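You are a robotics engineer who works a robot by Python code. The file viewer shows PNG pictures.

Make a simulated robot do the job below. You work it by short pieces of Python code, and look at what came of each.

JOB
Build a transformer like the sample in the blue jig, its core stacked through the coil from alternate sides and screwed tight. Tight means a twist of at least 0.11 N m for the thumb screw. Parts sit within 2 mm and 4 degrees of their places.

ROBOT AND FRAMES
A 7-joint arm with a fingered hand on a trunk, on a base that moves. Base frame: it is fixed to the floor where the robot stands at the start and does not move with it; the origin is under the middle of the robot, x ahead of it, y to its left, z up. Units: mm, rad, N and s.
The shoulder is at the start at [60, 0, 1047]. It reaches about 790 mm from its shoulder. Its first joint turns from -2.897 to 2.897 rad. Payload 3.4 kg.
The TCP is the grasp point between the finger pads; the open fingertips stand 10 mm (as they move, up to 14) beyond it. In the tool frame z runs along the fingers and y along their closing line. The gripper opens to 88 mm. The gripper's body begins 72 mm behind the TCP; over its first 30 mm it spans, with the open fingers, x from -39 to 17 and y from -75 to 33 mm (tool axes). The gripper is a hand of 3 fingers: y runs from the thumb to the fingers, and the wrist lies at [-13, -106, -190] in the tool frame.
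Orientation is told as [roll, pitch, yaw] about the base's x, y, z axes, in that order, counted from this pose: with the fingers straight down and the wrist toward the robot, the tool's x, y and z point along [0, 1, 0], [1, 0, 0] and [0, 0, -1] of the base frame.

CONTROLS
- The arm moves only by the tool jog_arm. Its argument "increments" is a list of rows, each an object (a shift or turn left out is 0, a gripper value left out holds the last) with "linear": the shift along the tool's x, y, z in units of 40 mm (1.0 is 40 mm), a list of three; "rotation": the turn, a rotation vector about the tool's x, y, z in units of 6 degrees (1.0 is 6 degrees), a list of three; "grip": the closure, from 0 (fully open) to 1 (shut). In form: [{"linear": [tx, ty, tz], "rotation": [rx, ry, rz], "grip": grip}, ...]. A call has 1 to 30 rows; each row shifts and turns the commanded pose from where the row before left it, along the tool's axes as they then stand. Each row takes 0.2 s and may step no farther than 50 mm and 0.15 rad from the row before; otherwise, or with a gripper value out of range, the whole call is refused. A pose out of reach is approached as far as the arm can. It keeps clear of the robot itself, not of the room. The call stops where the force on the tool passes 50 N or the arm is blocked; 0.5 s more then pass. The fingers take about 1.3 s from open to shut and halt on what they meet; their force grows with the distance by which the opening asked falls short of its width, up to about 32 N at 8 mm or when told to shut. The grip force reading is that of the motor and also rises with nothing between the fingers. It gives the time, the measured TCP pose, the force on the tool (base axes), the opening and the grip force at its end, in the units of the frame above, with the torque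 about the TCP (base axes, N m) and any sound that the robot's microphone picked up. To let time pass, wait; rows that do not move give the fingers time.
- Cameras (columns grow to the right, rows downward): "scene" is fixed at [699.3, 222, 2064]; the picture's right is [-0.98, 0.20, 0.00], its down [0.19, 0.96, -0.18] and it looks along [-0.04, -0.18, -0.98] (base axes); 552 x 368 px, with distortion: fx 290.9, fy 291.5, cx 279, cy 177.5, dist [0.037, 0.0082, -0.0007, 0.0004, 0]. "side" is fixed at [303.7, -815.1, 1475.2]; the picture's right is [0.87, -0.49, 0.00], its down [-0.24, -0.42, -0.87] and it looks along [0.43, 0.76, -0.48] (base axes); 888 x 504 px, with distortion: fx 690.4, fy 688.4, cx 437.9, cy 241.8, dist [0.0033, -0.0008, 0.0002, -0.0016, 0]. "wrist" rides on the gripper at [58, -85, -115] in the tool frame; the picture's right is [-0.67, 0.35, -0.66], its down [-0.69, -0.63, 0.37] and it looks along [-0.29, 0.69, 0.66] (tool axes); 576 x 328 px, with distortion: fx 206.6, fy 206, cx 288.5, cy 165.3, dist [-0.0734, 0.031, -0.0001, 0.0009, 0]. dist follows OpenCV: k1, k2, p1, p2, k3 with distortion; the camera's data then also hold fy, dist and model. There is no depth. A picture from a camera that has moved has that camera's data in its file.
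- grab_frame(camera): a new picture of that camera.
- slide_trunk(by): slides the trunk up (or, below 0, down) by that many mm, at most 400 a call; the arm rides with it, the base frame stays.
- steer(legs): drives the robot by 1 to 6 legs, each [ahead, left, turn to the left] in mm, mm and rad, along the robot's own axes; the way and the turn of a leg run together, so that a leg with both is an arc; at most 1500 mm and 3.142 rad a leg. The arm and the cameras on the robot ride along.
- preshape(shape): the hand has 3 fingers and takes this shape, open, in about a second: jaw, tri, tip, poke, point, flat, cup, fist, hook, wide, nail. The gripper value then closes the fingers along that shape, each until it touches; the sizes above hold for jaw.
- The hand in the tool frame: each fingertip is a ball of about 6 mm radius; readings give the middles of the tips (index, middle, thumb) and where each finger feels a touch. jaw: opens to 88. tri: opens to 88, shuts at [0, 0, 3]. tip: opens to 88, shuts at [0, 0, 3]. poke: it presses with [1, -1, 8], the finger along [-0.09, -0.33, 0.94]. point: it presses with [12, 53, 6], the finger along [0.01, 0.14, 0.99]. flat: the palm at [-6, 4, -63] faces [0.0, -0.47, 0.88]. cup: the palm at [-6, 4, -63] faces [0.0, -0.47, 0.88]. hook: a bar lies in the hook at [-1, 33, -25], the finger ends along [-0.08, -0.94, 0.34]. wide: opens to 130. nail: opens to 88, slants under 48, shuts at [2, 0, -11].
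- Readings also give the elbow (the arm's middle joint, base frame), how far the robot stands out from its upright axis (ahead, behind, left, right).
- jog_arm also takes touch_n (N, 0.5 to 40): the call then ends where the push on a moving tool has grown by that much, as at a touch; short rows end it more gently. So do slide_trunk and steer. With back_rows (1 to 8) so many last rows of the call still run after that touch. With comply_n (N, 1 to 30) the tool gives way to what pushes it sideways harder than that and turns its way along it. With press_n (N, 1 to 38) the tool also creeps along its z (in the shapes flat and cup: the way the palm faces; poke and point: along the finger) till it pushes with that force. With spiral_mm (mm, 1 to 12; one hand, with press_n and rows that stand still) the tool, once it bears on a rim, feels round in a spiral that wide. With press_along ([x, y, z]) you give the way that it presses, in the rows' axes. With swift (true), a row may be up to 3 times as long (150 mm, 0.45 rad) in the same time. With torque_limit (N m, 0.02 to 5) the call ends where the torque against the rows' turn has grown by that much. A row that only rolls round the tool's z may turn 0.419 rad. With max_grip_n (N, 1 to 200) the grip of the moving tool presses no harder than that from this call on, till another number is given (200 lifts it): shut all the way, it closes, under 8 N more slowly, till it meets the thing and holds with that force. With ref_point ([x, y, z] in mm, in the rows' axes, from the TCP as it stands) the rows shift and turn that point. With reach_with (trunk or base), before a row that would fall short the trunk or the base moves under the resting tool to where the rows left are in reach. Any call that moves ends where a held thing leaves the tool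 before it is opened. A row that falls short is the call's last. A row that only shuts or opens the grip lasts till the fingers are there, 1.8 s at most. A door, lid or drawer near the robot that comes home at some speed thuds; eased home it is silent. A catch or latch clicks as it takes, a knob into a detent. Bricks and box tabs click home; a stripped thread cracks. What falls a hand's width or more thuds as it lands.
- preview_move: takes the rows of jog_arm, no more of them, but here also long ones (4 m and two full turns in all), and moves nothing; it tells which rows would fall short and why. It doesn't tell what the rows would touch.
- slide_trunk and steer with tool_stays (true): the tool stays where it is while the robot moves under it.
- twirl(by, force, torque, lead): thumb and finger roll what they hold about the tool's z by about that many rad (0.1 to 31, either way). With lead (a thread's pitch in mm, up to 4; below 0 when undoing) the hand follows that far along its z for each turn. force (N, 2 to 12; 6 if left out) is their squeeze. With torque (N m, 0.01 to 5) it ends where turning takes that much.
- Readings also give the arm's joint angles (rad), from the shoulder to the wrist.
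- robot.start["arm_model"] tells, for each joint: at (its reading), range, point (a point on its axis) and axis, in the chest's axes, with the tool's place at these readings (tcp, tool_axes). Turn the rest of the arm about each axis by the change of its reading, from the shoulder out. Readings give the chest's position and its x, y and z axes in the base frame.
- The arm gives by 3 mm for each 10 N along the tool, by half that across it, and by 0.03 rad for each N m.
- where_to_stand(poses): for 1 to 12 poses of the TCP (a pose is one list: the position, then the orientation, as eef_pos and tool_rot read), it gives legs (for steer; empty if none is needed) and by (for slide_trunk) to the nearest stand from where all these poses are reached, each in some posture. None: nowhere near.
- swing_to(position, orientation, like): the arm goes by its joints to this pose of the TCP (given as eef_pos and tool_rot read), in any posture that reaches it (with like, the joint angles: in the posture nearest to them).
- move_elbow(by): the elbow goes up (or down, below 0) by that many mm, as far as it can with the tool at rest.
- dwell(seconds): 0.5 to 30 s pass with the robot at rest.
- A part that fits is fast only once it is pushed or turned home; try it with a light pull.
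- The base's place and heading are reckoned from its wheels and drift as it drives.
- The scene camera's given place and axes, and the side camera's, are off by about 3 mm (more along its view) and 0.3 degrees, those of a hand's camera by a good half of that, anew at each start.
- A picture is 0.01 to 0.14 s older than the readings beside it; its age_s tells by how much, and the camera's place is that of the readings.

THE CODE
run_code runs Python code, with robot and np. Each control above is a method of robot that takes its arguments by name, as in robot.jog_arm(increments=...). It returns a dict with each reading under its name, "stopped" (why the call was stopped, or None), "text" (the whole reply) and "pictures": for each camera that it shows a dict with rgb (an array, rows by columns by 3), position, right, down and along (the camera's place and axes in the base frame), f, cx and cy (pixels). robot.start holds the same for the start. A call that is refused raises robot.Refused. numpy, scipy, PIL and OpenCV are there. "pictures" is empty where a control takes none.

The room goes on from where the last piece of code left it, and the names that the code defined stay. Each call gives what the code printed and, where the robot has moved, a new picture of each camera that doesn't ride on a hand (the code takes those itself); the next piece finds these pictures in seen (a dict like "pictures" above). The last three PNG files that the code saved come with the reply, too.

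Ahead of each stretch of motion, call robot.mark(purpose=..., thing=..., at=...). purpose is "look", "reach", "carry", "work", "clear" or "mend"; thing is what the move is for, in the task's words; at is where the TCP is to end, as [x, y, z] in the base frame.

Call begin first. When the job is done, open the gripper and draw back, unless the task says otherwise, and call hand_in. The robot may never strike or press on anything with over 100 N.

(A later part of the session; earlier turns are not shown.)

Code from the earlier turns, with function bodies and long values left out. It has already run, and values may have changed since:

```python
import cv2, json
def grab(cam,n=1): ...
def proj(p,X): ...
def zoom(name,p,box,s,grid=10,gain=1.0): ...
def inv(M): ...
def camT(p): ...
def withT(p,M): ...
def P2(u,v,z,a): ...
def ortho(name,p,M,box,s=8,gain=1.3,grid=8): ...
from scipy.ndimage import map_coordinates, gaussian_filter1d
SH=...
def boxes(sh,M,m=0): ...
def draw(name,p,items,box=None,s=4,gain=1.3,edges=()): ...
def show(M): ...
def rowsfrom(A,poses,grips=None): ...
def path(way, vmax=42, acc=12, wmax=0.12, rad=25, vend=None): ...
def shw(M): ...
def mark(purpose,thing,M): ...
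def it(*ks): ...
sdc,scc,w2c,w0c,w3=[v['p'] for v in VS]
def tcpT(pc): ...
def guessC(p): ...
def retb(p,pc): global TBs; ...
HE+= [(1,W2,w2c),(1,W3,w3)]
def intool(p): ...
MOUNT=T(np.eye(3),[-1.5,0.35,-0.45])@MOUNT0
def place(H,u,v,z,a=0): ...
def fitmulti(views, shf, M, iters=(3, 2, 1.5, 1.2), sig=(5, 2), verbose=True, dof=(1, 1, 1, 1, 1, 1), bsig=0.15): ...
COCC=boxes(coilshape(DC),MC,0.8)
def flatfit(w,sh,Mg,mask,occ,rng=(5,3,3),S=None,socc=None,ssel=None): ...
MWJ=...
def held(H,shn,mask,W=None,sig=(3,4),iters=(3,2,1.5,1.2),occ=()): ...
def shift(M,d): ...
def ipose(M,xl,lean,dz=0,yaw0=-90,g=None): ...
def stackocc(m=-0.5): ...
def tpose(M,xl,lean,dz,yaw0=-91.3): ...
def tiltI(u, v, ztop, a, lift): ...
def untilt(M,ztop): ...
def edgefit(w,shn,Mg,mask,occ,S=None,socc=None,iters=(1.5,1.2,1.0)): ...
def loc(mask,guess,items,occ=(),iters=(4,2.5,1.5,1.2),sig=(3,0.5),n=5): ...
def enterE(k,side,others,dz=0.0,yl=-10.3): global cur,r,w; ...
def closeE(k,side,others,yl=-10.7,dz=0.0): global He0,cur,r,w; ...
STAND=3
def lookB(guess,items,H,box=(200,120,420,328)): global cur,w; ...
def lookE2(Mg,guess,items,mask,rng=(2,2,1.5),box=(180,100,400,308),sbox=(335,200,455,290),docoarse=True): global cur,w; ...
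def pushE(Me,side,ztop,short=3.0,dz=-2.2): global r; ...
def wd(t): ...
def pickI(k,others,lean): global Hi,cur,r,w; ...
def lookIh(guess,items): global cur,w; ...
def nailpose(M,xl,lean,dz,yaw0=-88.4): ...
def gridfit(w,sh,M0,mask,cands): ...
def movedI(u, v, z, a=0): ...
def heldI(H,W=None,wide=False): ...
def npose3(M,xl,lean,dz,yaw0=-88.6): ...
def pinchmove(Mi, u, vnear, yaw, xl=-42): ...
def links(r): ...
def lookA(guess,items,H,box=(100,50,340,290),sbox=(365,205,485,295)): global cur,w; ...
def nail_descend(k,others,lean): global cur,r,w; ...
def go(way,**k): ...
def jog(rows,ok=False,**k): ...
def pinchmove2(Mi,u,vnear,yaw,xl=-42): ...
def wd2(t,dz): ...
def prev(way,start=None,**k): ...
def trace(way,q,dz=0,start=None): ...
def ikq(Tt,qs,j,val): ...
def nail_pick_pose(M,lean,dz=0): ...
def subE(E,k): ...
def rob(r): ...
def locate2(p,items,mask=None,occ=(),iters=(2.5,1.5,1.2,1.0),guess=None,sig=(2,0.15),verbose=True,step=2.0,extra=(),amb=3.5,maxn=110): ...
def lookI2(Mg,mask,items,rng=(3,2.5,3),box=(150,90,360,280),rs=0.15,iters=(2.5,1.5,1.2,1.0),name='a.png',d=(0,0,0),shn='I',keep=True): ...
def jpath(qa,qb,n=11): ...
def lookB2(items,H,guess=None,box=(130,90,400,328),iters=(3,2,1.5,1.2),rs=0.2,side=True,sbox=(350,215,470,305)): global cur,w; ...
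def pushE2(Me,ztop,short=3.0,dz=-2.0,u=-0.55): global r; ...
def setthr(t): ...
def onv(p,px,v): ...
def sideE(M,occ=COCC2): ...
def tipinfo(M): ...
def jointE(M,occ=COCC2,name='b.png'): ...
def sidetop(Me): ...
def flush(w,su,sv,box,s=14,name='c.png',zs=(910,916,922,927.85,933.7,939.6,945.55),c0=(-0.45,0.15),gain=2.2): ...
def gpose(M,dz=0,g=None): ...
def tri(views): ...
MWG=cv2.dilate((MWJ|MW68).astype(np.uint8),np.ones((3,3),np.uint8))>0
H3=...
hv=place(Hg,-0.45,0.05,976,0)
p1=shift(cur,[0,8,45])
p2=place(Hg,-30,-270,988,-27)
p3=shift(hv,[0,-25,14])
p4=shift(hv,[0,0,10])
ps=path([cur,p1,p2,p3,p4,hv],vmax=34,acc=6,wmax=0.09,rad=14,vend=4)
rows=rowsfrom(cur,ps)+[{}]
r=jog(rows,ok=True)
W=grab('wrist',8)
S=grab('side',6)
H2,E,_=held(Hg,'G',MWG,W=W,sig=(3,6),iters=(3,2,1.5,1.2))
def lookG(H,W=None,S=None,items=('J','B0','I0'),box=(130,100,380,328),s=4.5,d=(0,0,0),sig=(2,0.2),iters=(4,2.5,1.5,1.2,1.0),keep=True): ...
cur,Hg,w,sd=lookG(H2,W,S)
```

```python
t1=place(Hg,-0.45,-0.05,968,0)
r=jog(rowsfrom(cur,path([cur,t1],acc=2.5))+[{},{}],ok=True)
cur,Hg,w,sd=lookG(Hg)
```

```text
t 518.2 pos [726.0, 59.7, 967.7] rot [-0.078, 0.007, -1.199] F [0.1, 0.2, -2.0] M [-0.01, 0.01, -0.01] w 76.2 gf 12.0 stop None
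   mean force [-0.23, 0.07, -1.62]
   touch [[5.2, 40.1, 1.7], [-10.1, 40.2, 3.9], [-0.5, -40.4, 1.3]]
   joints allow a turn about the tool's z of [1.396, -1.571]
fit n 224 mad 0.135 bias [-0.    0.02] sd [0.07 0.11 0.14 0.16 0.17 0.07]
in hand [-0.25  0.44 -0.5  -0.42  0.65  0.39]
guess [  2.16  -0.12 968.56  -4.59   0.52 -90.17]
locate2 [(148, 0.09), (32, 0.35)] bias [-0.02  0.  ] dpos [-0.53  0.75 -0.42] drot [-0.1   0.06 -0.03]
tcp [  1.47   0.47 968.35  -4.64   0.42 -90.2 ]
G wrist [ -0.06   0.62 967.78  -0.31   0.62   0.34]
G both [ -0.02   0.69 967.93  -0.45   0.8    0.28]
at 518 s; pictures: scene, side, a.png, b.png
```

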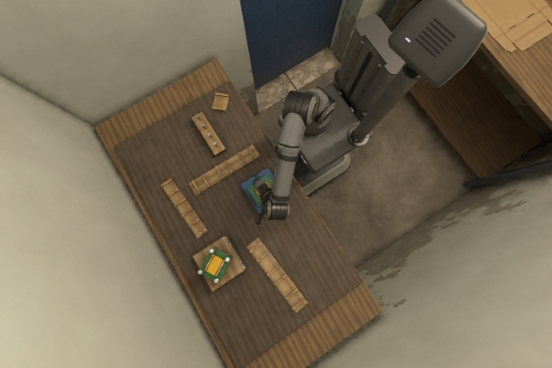

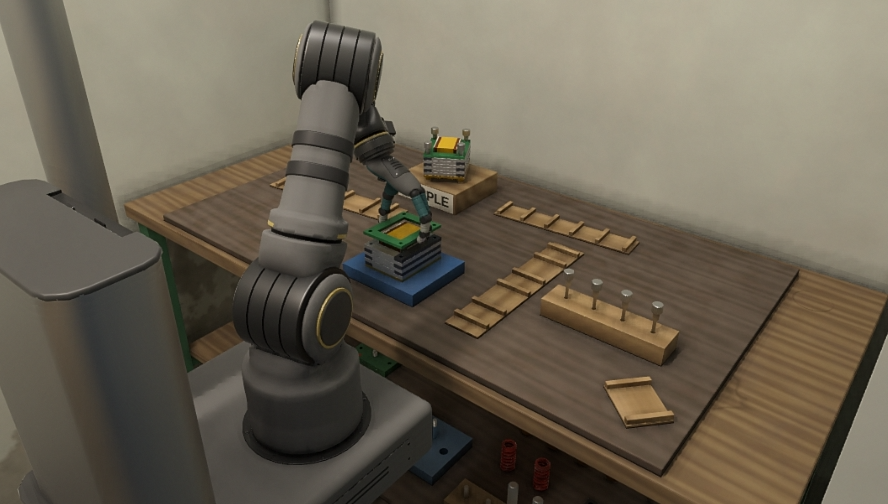

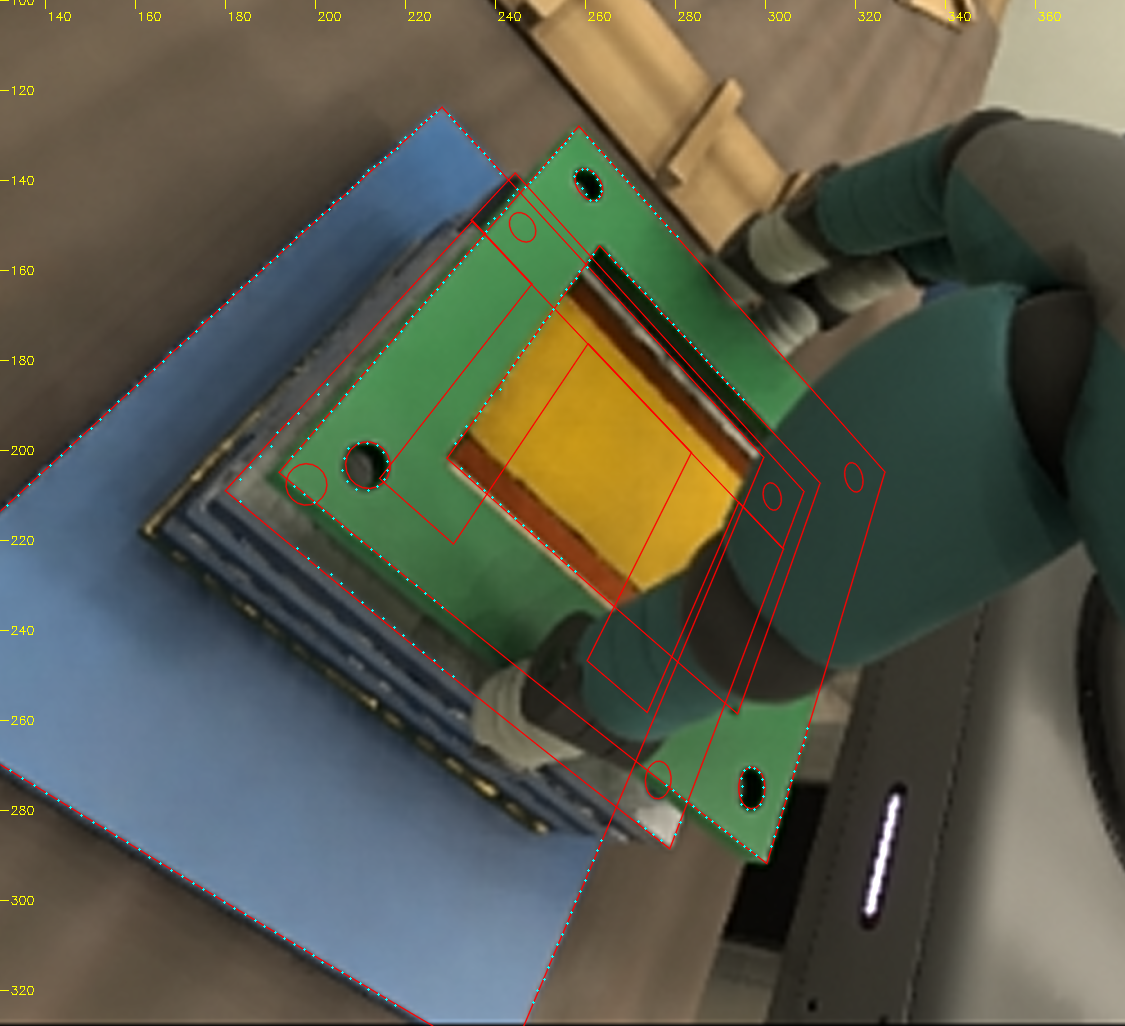

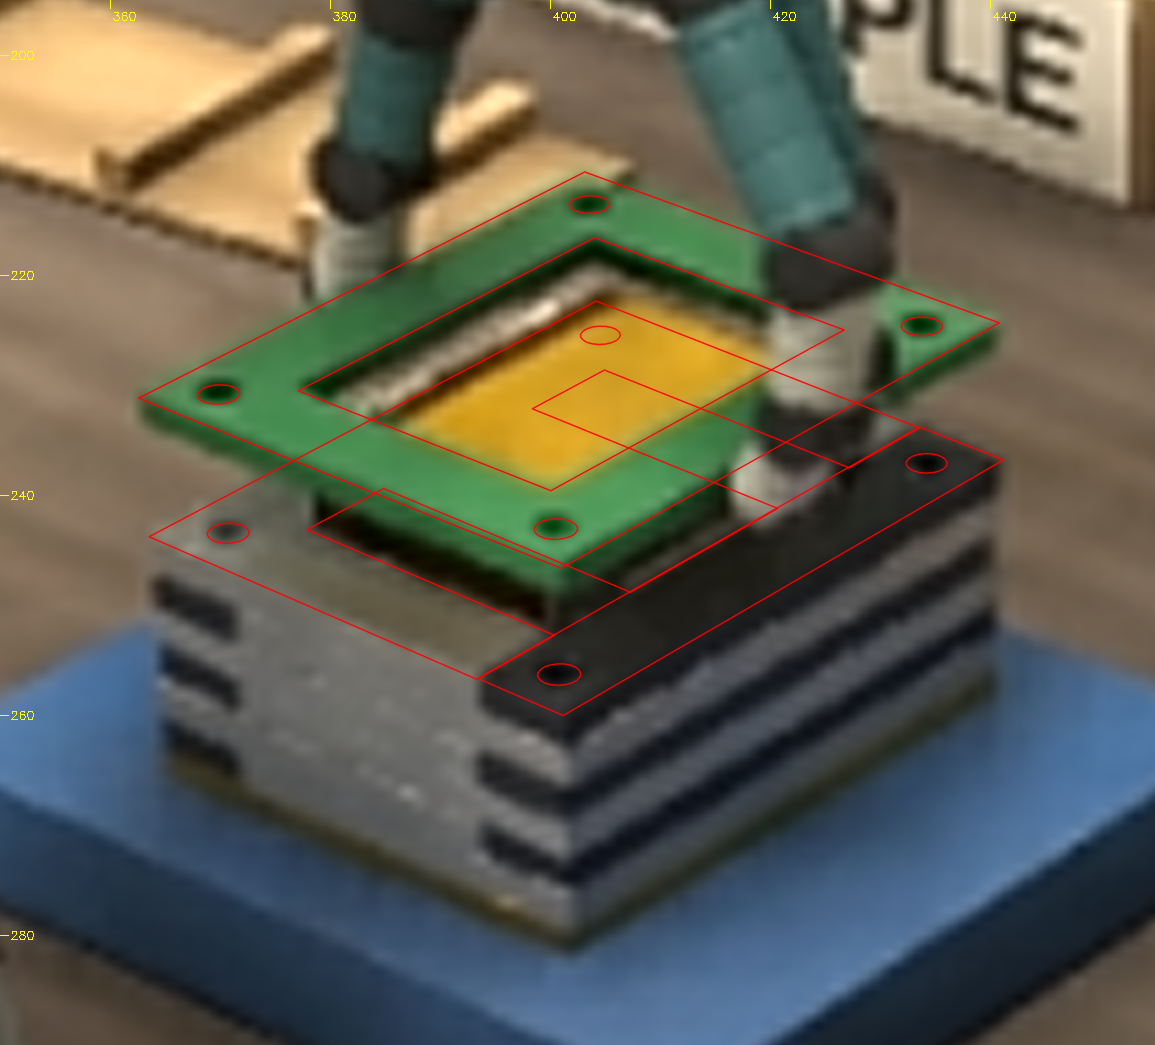

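```python
o=ortho('a.png',w,P2(0,0,960.8,0),(-10,-32,40,32),s=16,gain=1.3,grid=4)
w0=HE[-2][2]; o=ortho('b.png',w0,P2(0,0,960.8,0),(-10,-32,40,32),s=16,gain=1.3,grid=4)
for ww in (w,w0):
    vs=np.arange(-27,27,0.1); prof=0
    for u in np.arange(8,24,1.0):
        px=proj(ww,np.c_[u+0*vs,vs,960.8+0*vs]).astype(np.float32); prof=prof+cv2.remap(ww['f32'],px[None,:,0],px[None,:,1],cv2.INTER_CUBIC)[0]/16
    for ch in (1,2):
        g_=gaussian_filter1d(prof[:,ch],2,order=1); print([(round(vs[i],1),round(float(g_[i]),1)) for i in range(1,len(vs)-1) if abs(g_[i])>1.5 and abs(g_[i])>=abs(g_[i-1]) and abs(g_[i])>abs(g_[i+1])])
```

```text
[(np.float64(-23.8), 5.9), (np.float64(-21.9), -5.2), (np.float64(-16.1), 5.4), (np.float64(15.8), -6.6), (np.float64(21.1), 8.8), (np.float64(22.1), -4.7)]
[(np.float64(-23.8), 5.6), (np.float64(-21.9), -5.2), (np.float64(-16.1), 2.9), (np.float64(14.7), 1.8), (np.float64(15.8), -3.9), (np.float64(21.1), 8.6), (np.float64(22.1), -5.0)]
[(np.float64(-26.6), -4.0), (np.float64(-23.8), 6.5), (np.float64(-21.8), -5.4), (np.float64(-16.2), 4.5), (np.float64(15.8), -4.9), (np.float64(17.0), 4.6)]
[(np.float64(-26.6), -3.7), (np.float64(-23.8), 6.0), (np.float64(-21.8), -5.4), (np.float64(-16.1), 2.5), (np.float64(15.8), -3.2), (np.float64(16.9), 5.0)]
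at 518 s; pictures: a.png, b.png
```

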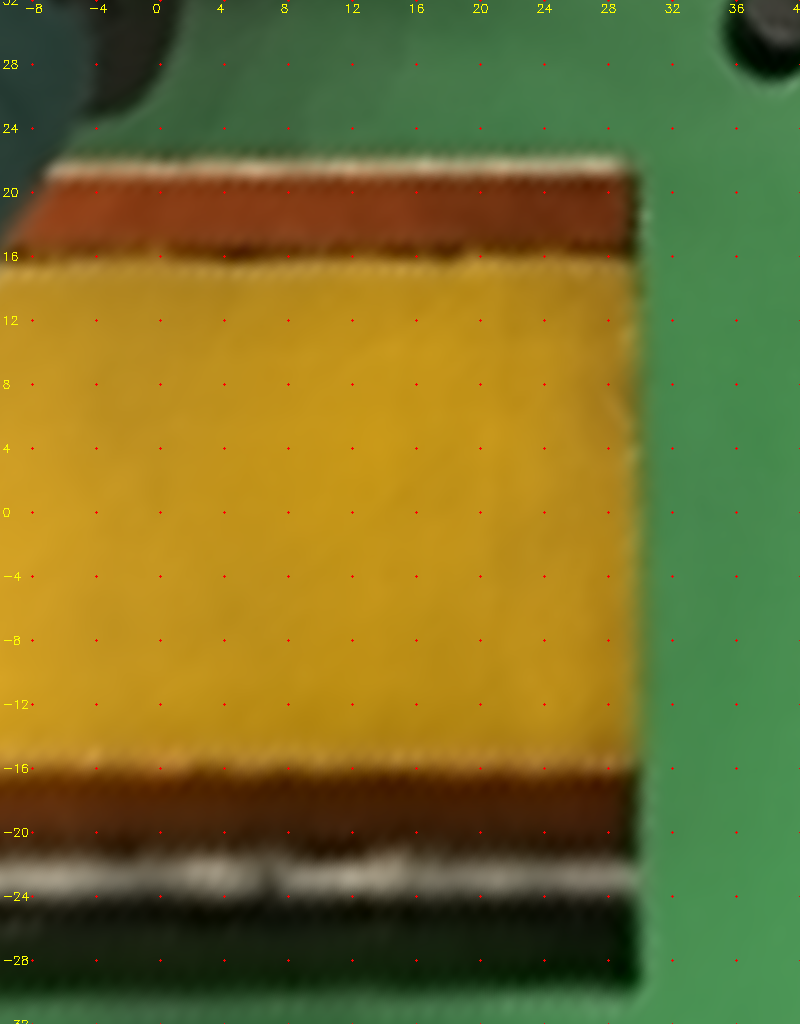

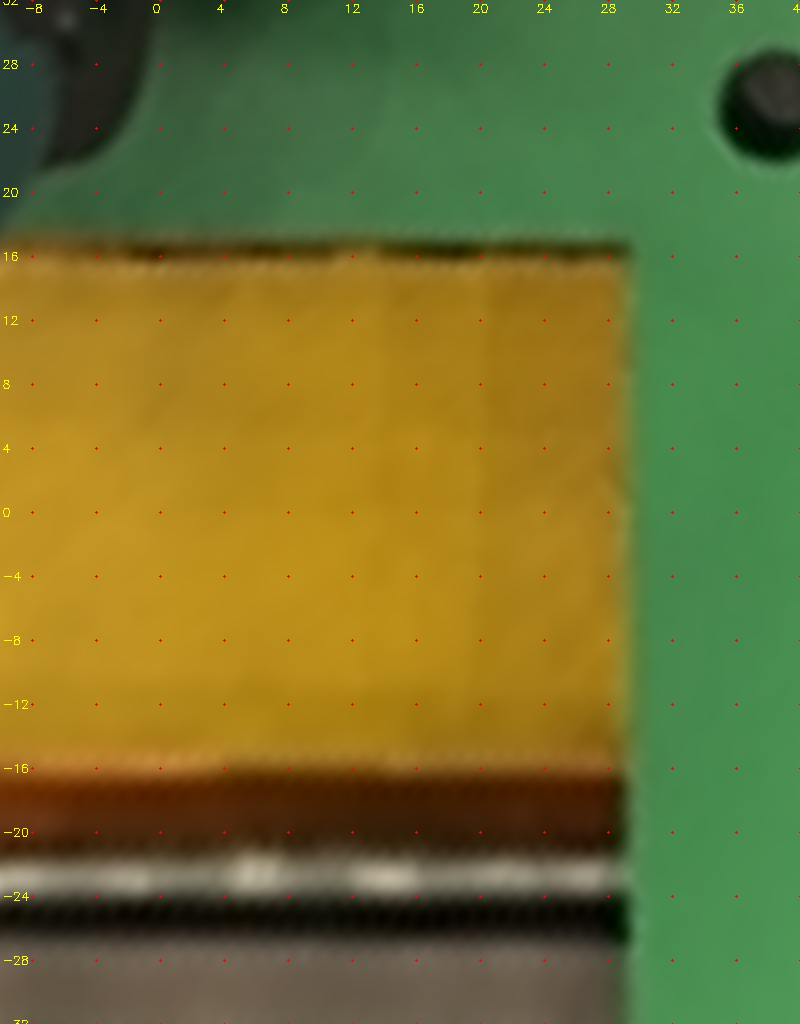

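```python
t1=place(Hg,-0.45,-0.25,966.8,0.05)
r=jog(rowsfrom(cur,[t1])+[{},{}],ok=True)
cur,Hg,w,sd=lookG(Hg)
```

```text
t 518.9 pos [726.3, 58.4, 967.7] rot [-0.065, 0.013, -1.199] F [0.5, 0.3, -2.0] M [-0.02, -0.03, -0.01] w 76.1 gf 11.9 stop None
   mean force [0.17, 0.3, -1.41]
   touch [[4.9, 39.7, 1.5], [-9.1, 40.1, 3.9], [0.2, -39.9, 1.0]]
   joints allow a turn about the tool's z of [1.396, -1.571]
fit n 224 mad 0.148 bias [-0.05  0.01] sd [0.07 0.11 0.13 0.15 0.16 0.07]
in hand [ 0.07  0.03  0.05 -0.09  0.17 -0.08]
guess [  1.25  -0.47 966.73  -3.77   0.77 -90.22]
locate2 [(148, 0.07), (41, 0.39), (2, 0.71)] bias [-0.03  0.  ] dpos [-0.3   0.71  0.56] drot [-0.09  0.08  0.02]
tcp [  0.82   0.03 967.52  -3.85   0.67 -90.2 ]
G wrist [ -0.63   0.21 966.98  -0.16  -0.     0.25]
G both [ -0.61   0.27 967.07  -0.22   0.03   0.23]
at 519 s; pictures: scene, side, a.png, b.png
```

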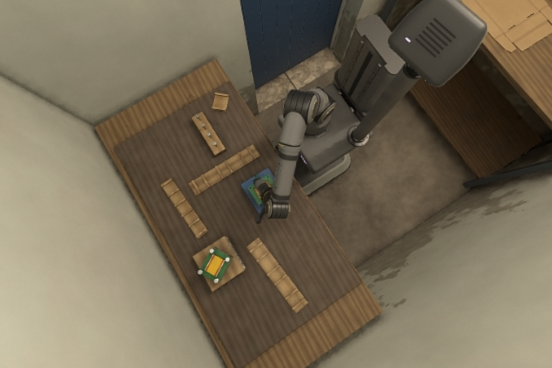

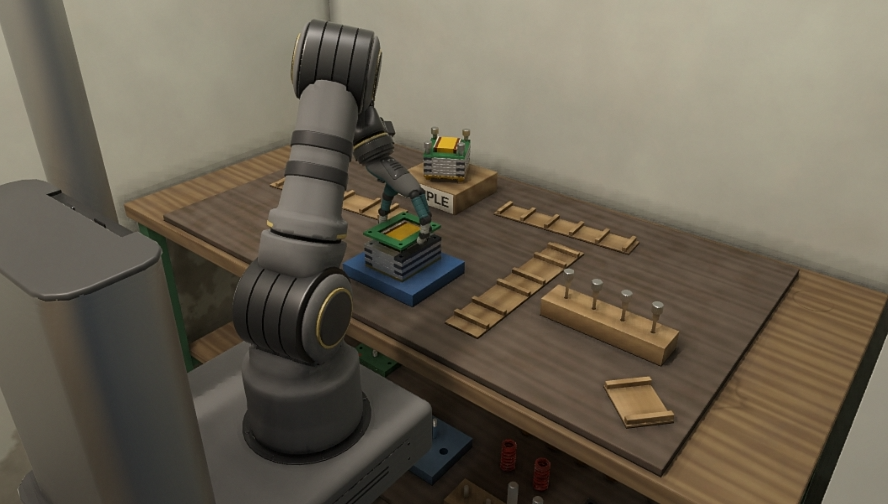

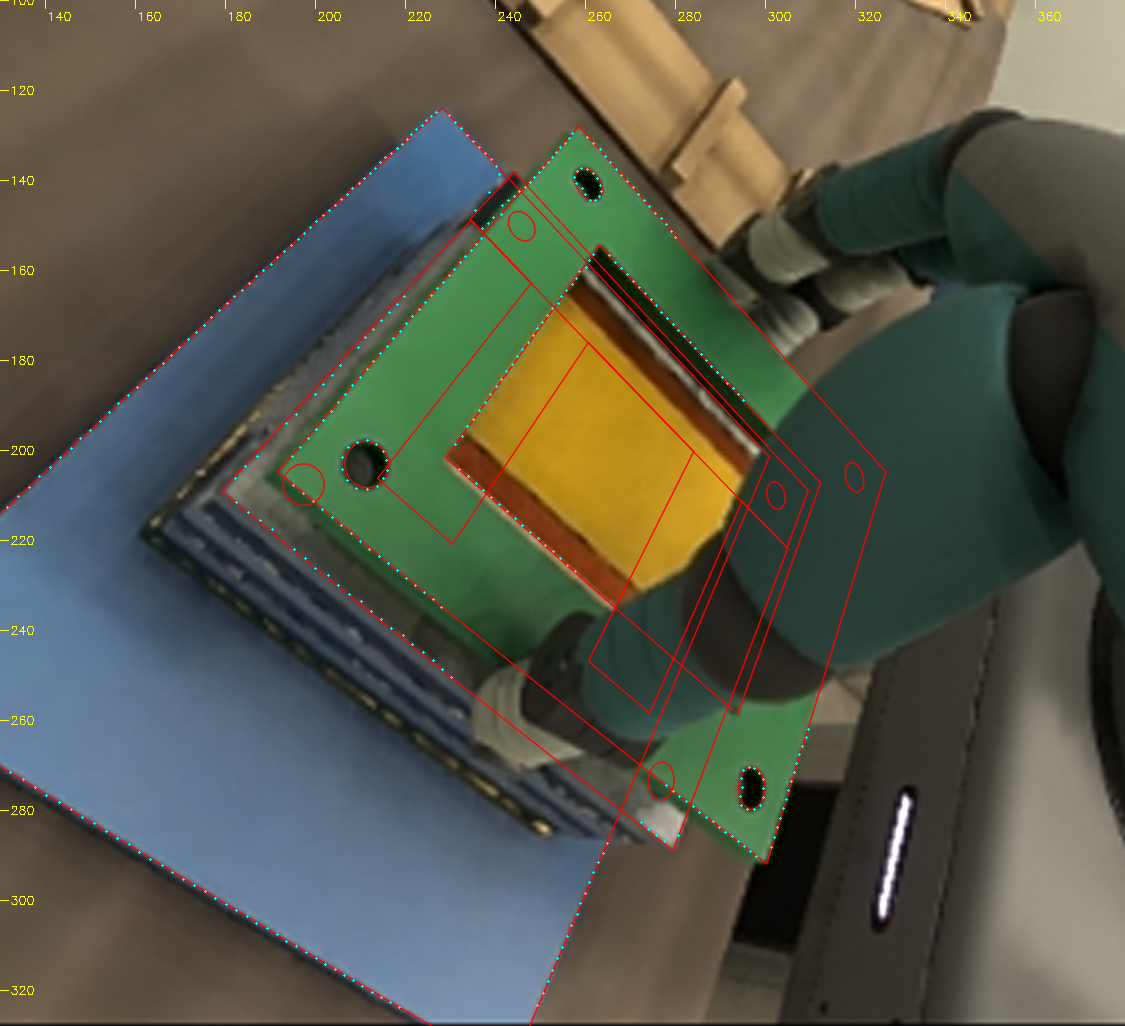

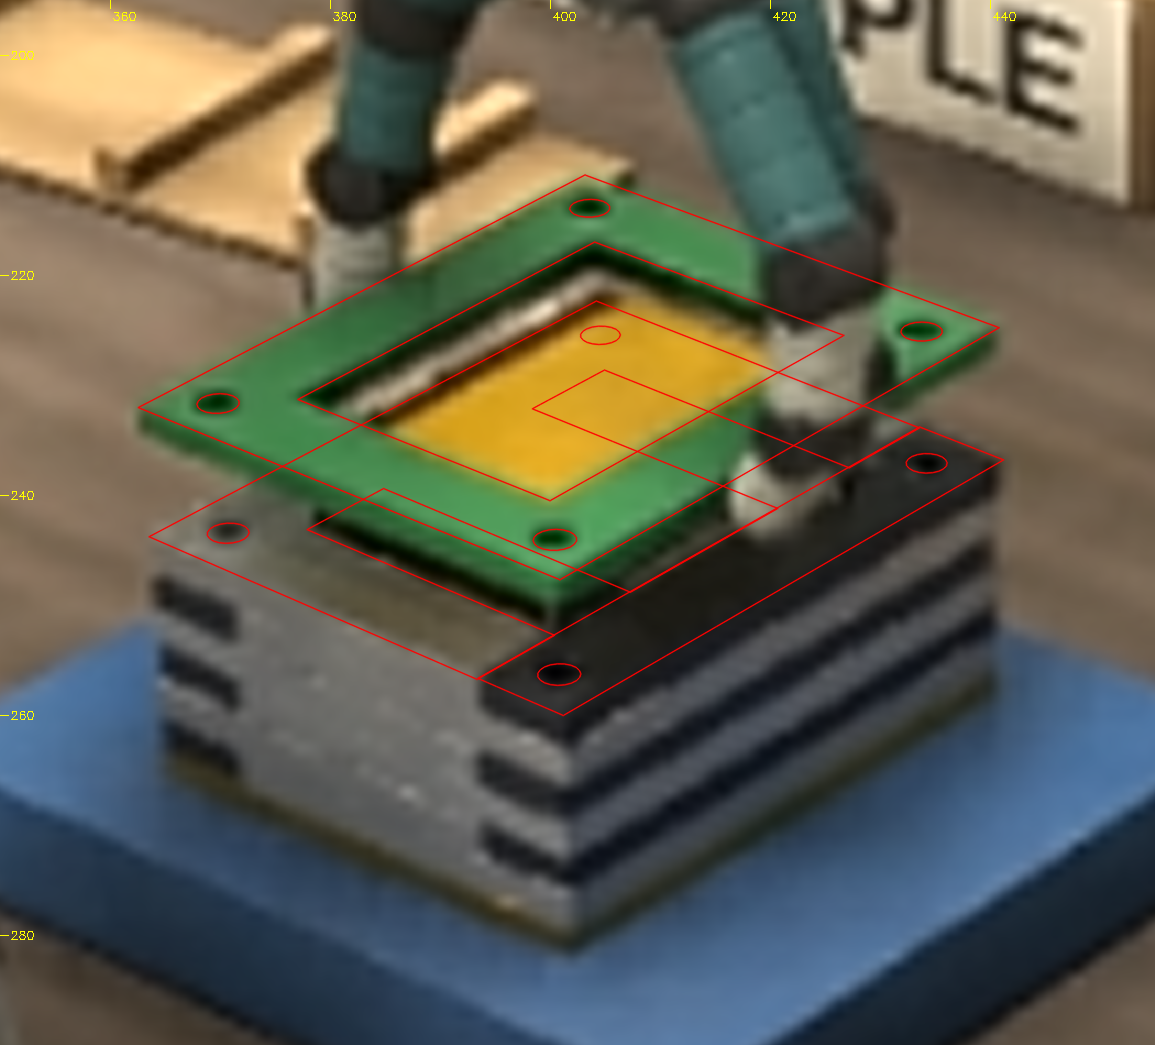

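```python
t1=shift(cur,[0.1,-0.45,-0.3]); t2=shift(t1,[0,0,-12.0])
ps=[t1,t1]+path([t1,t2],vmax=1.8,acc=1.0)
r=jog(rowsfrom(cur,ps)+[{}],ok=True,touch_n=2.4)
cur,Hg,w,sd=lookG(Hg,items=('J',))
```

```text
t 521.3 pos [725.5, 57.7, 954.7] rot [-0.065, 0.013, -1.199] F [-0.2, 1.1, -2.1] M [-0.01, -0.01, -0.02] w 74.5 gf 12.1 stop None
   touch [[4.9, 39.9, 0.5], [-9.0, 39.9, 3.9], [1.3, -39.7, 1.7]]
   joints allow a turn about the tool's z of [1.571, -1.571]
fit n 209 mad 0.165 bias [-0.19 -0.02] sd [0.07 0.11 0.14 0.17 0.17 0.07]
in hand [ 0.45  0.14  0.59  0.22 -0.15 -0.4 ]
guess [  0.54   0.37 955.5   -3.84   0.84 -90.1 ]
locate2 [(141, 0.07)] bias [0.01 0.  ] dpos [-0.   -0.91 -0.17] drot [-0.06 -0.03 -0.06]
tcp [  0.52  -0.58 955.38  -3.81   0.78 -90.15]
G wrist [ -0.47  -0.26 955.43   0.16  -0.19  -0.1 ]
G both [ -0.56  -0.42 955.2    0.06   0.01  -0.16]
at 521 s; pictures: scene, side, a.png, b.png
```

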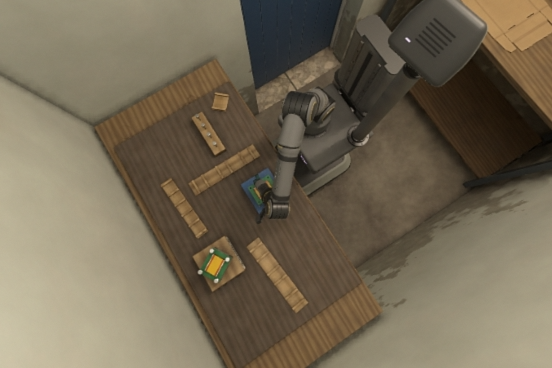

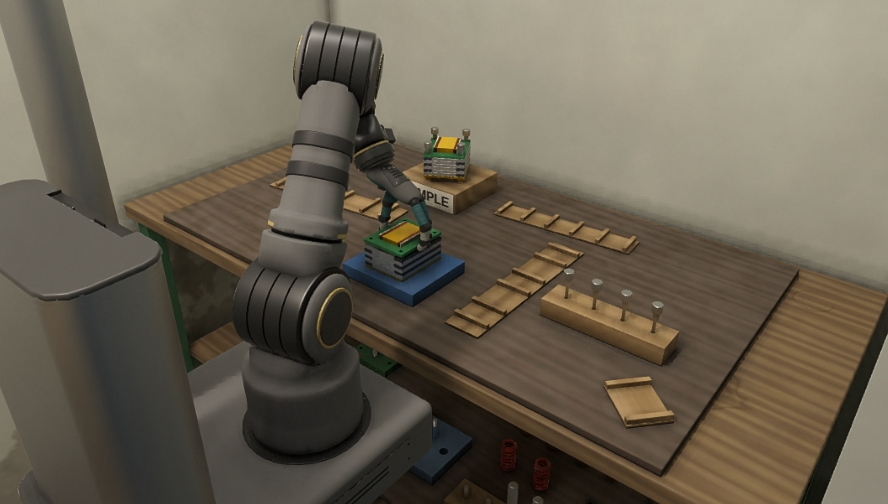

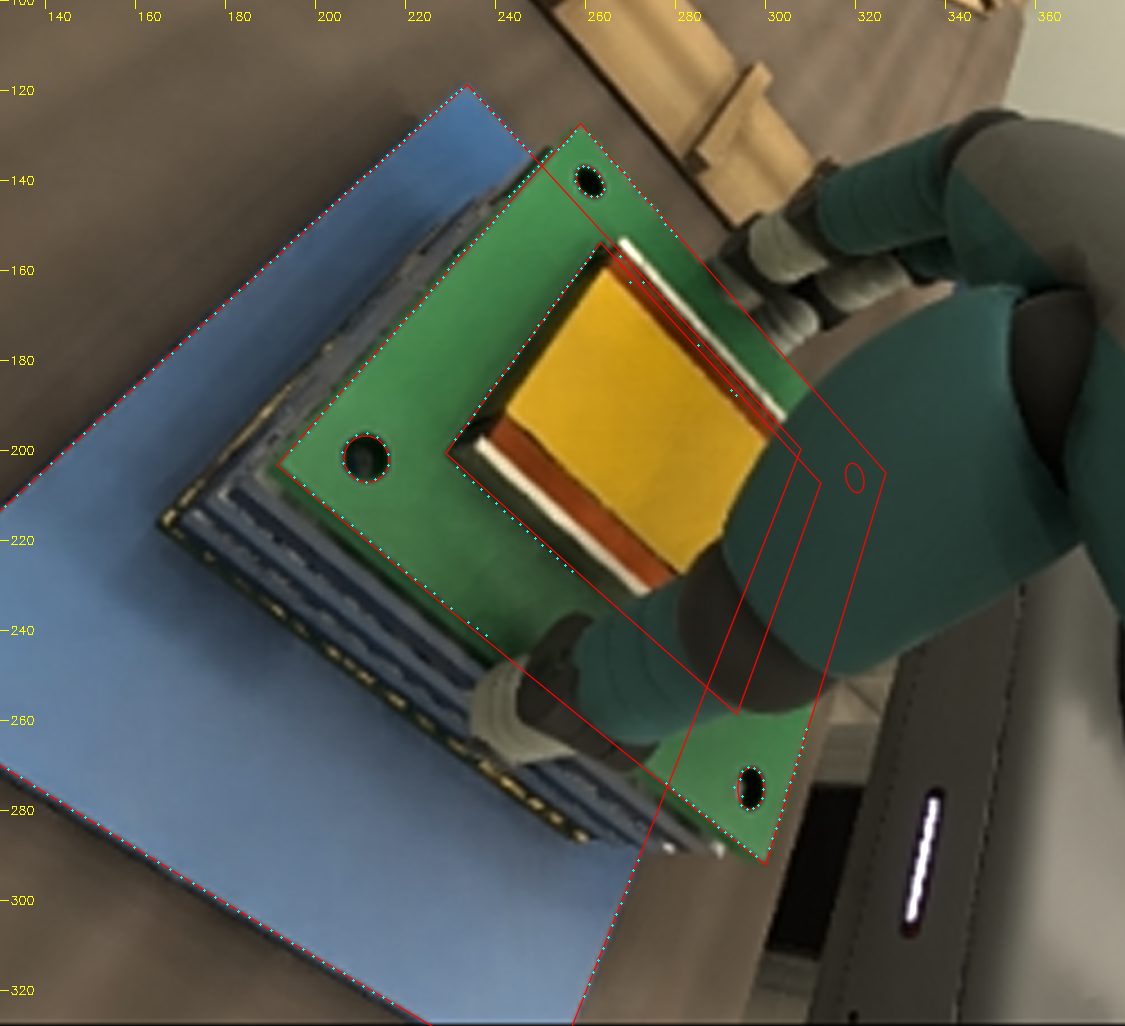

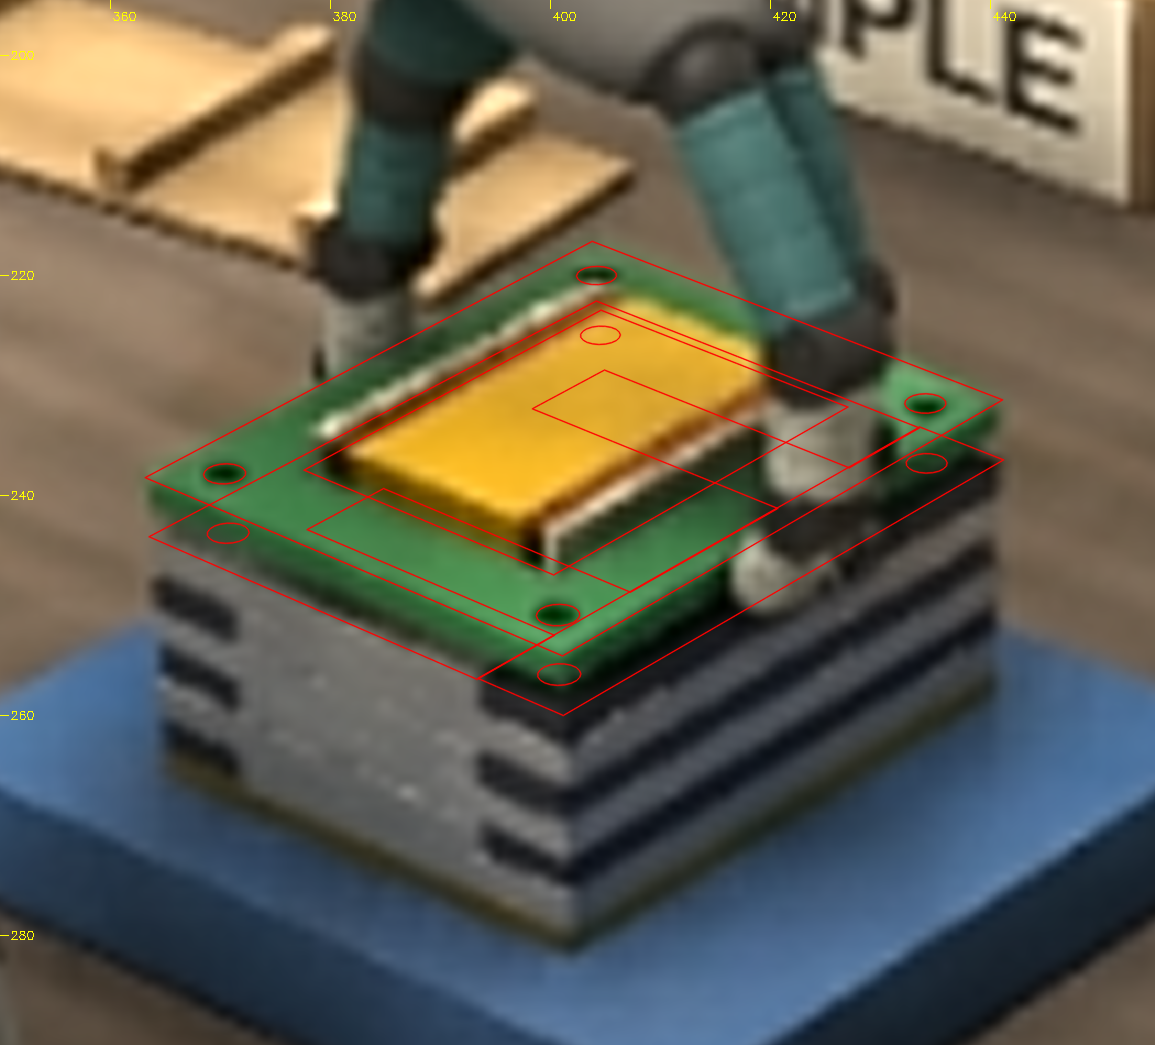

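```python
t2=shift(cur,[0,0.25,-4.6])
ps=path([cur,t2],vmax=0.9,acc=0.8)
r=jog(rowsfrom(cur,ps)+[{}],ok=True,touch_n=2.4)
cur,Hg,w,sd=lookG(Hg,items=('J',))
```

```text
t 522.9 pos [724.2, 58.2, 950.3] rot [-0.065, 0.011, -1.199] F [-0.3, 0.3, -0.8] M [-0.04, -0.02, 0.02] w 74.5 gf 12.0 stop None
   touch [[4.9, 40.3, 1.1], [-9.3, 41.4, 4.0], [1.1, -39.8, 0.9]]
   joints allow a turn about the tool's z of [1.571, -1.571]
fit n 226 mad 0.202 bias [-0.33 -0.04] sd [0.07 0.11 0.15 0.17 0.17 0.07]
in hand [-0.08 -0.19  0.31 -0.32  0.18  0.1 ]
guess [  0.67  -1.64 950.31  -3.89   0.78 -90.16]
locate2 [(141, 0.07)] bias [0. 0.] dpos [-0.08  1.21  0.6 ] drot [-0.04 -0.04 -0.02]
tcp [  0.66  -0.5  950.93  -3.84   0.74 -90.18]
G wrist [ -0.42  -0.37 951.29  -0.21   0.02  -0.02]
G both [ -0.65  -0.76 950.67  -0.41   0.42  -0.08]
at 523 s; pictures: scene, side, a.png, b.png
```

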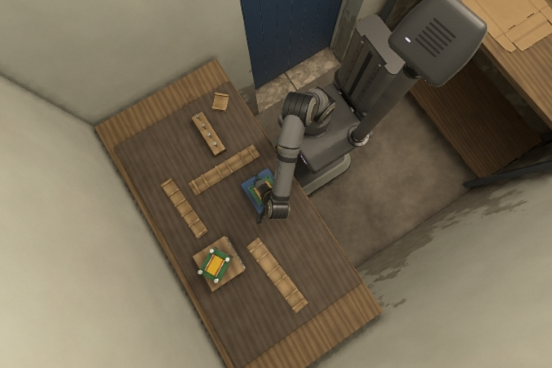

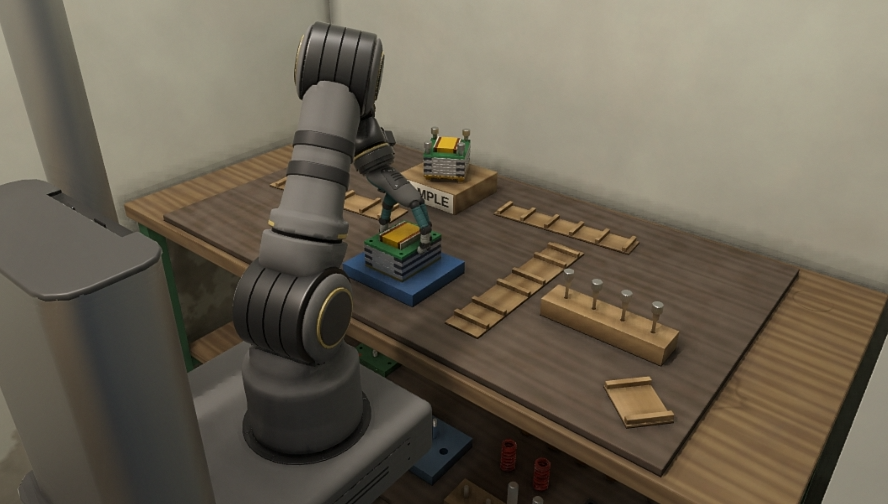

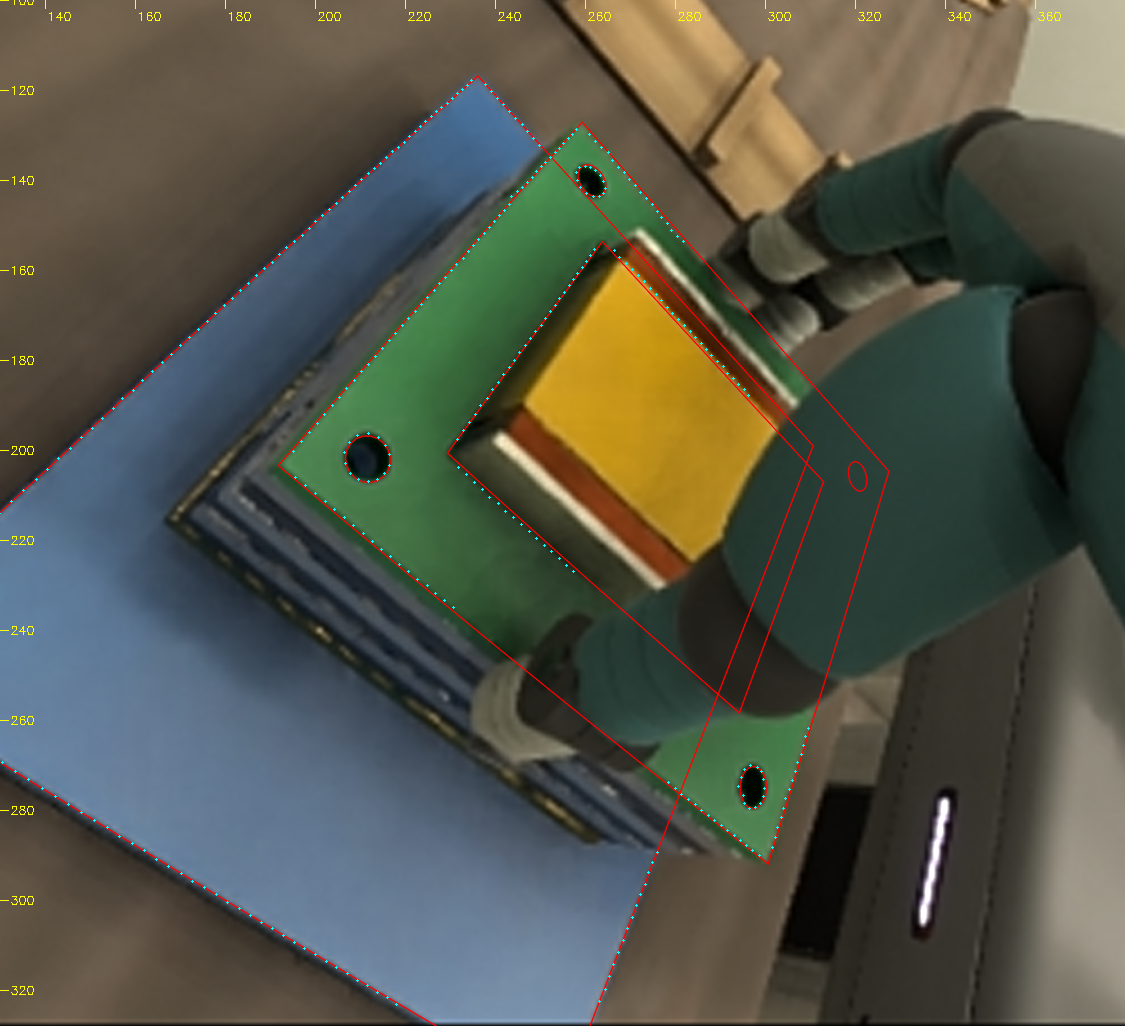

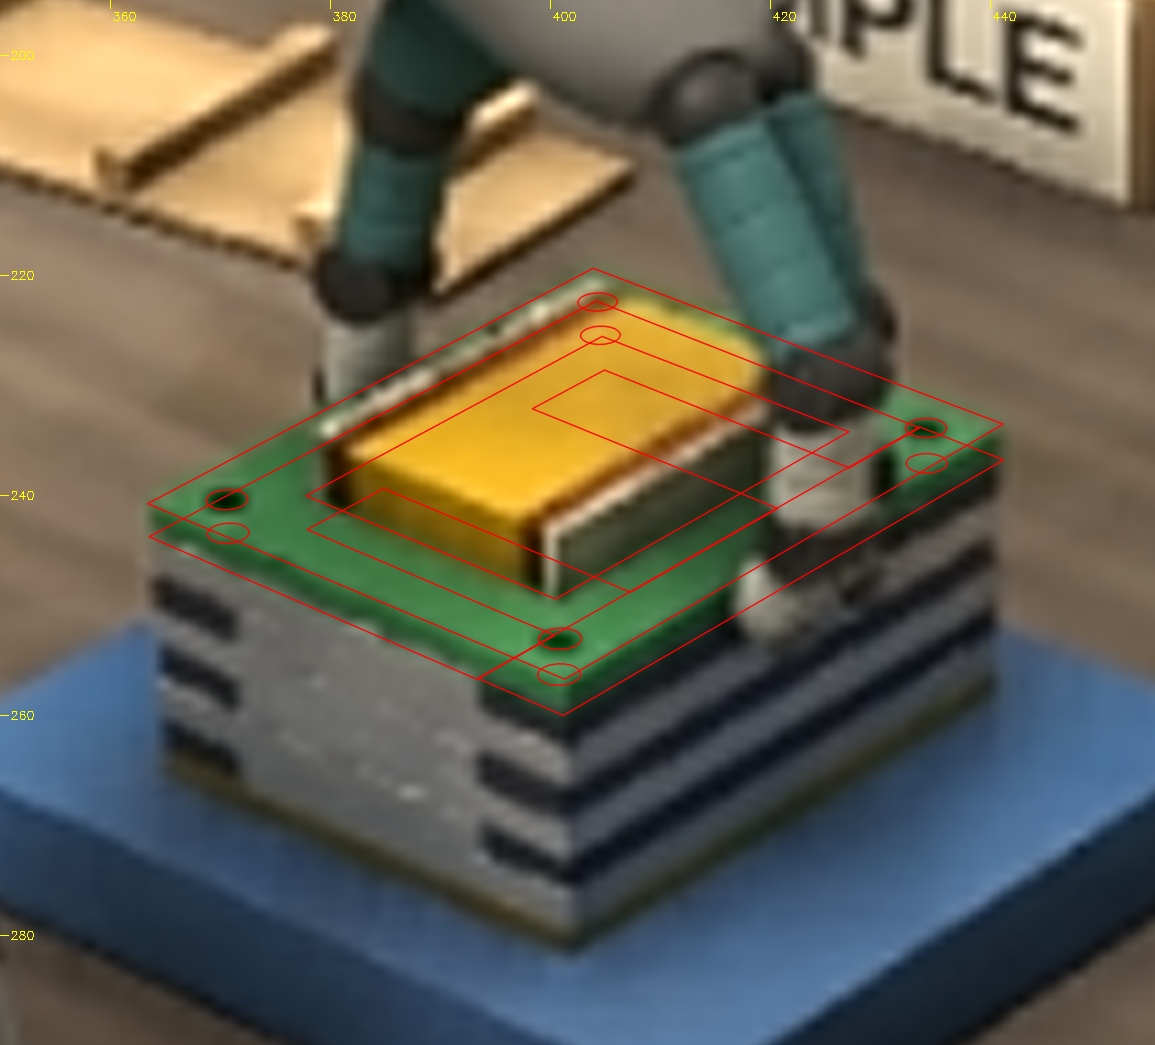

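```python
t2=shift(cur,[0,0.55,-0.3])
r=jog(rowsfrom(cur,[t2])+[{},{}],ok=True)
mark('clear','green frame',shift(t2,[0,0,40]))
r=jog([{'grip':0.0},{}],ok=True)
W=grab('wrist',10); S=grab('side',8); sd=withT(S,camT(sdc))
Mg=P2(-0.45,-0.1,950.55,0)
w,Es=locate2(W,it('J'),MWJ,occ=COCC+boxes(SH['G'],Mg,2.0)+stackocc(),guess=guessC(W),sig=(2,0.2)); cur=retb(W,w); HE.append((STAND,W,w)); print(shw(cur))
Mg,E=flatfit(w,SH['G'],Mg,MWJ,COCC,(2,2,1))
draw('a.png',w,[(SH['G'],Mg)]+it('J'),(130,100,380,328),4.5,edges=Es+E[:1])
flush(w,1,1,(155,170,250,260),s=12,name='b.png',zs=(910,916,922,927.85,933.7,939.6,945.55,950.55))
```

```text
t 523.6 pos [724.1, 58.4, 950.1] rot [-0.065, 0.011, -1.199] F [0.9, 0.3, 0.2] M [-0.03, -0.01, 0.05] w 74.5 gf 11.8 stop None
   mean force [0.39, -0.57, -0.22]
   touch [[5.8, 41.4, 1.2], [-8.5, 41.5, 3.6], [1.2, -38.7, 1.1]]
   joints allow a turn about the tool's z of [1.571, -1.571]
t 529.0 pos [723.7, 58.9, 947.6] rot [-0.065, 0.013, -1.199] F [-0.5, -0.1, -0.2] M [-0.04, 0.07, 0.03] w 83.3 gf 0.0 stop None
   mean force [0.12, -0.13, 0.1]
   joints allow a turn about the tool's z of [1.571, -1.571]
locate2 [(141, 0.05)] bias [0.01 0.  ] dpos [-0.21 -1.37  0.4 ] drot [-0.06  0.   -0.05]
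[  0.37   0.18 949.71  -3.75   0.82 -90.2 ]
fitmulti [(164, 0.117)] bias [-0.05 -0.02]
flat [ -0.76  -0.45 950.55   0.     0.    -0.08] | 6dof [ -0.63  -0.15 950.94   0.01  -0.16  -0.03]
at 529 s; pictures: scene, side, a.png, b.png
```

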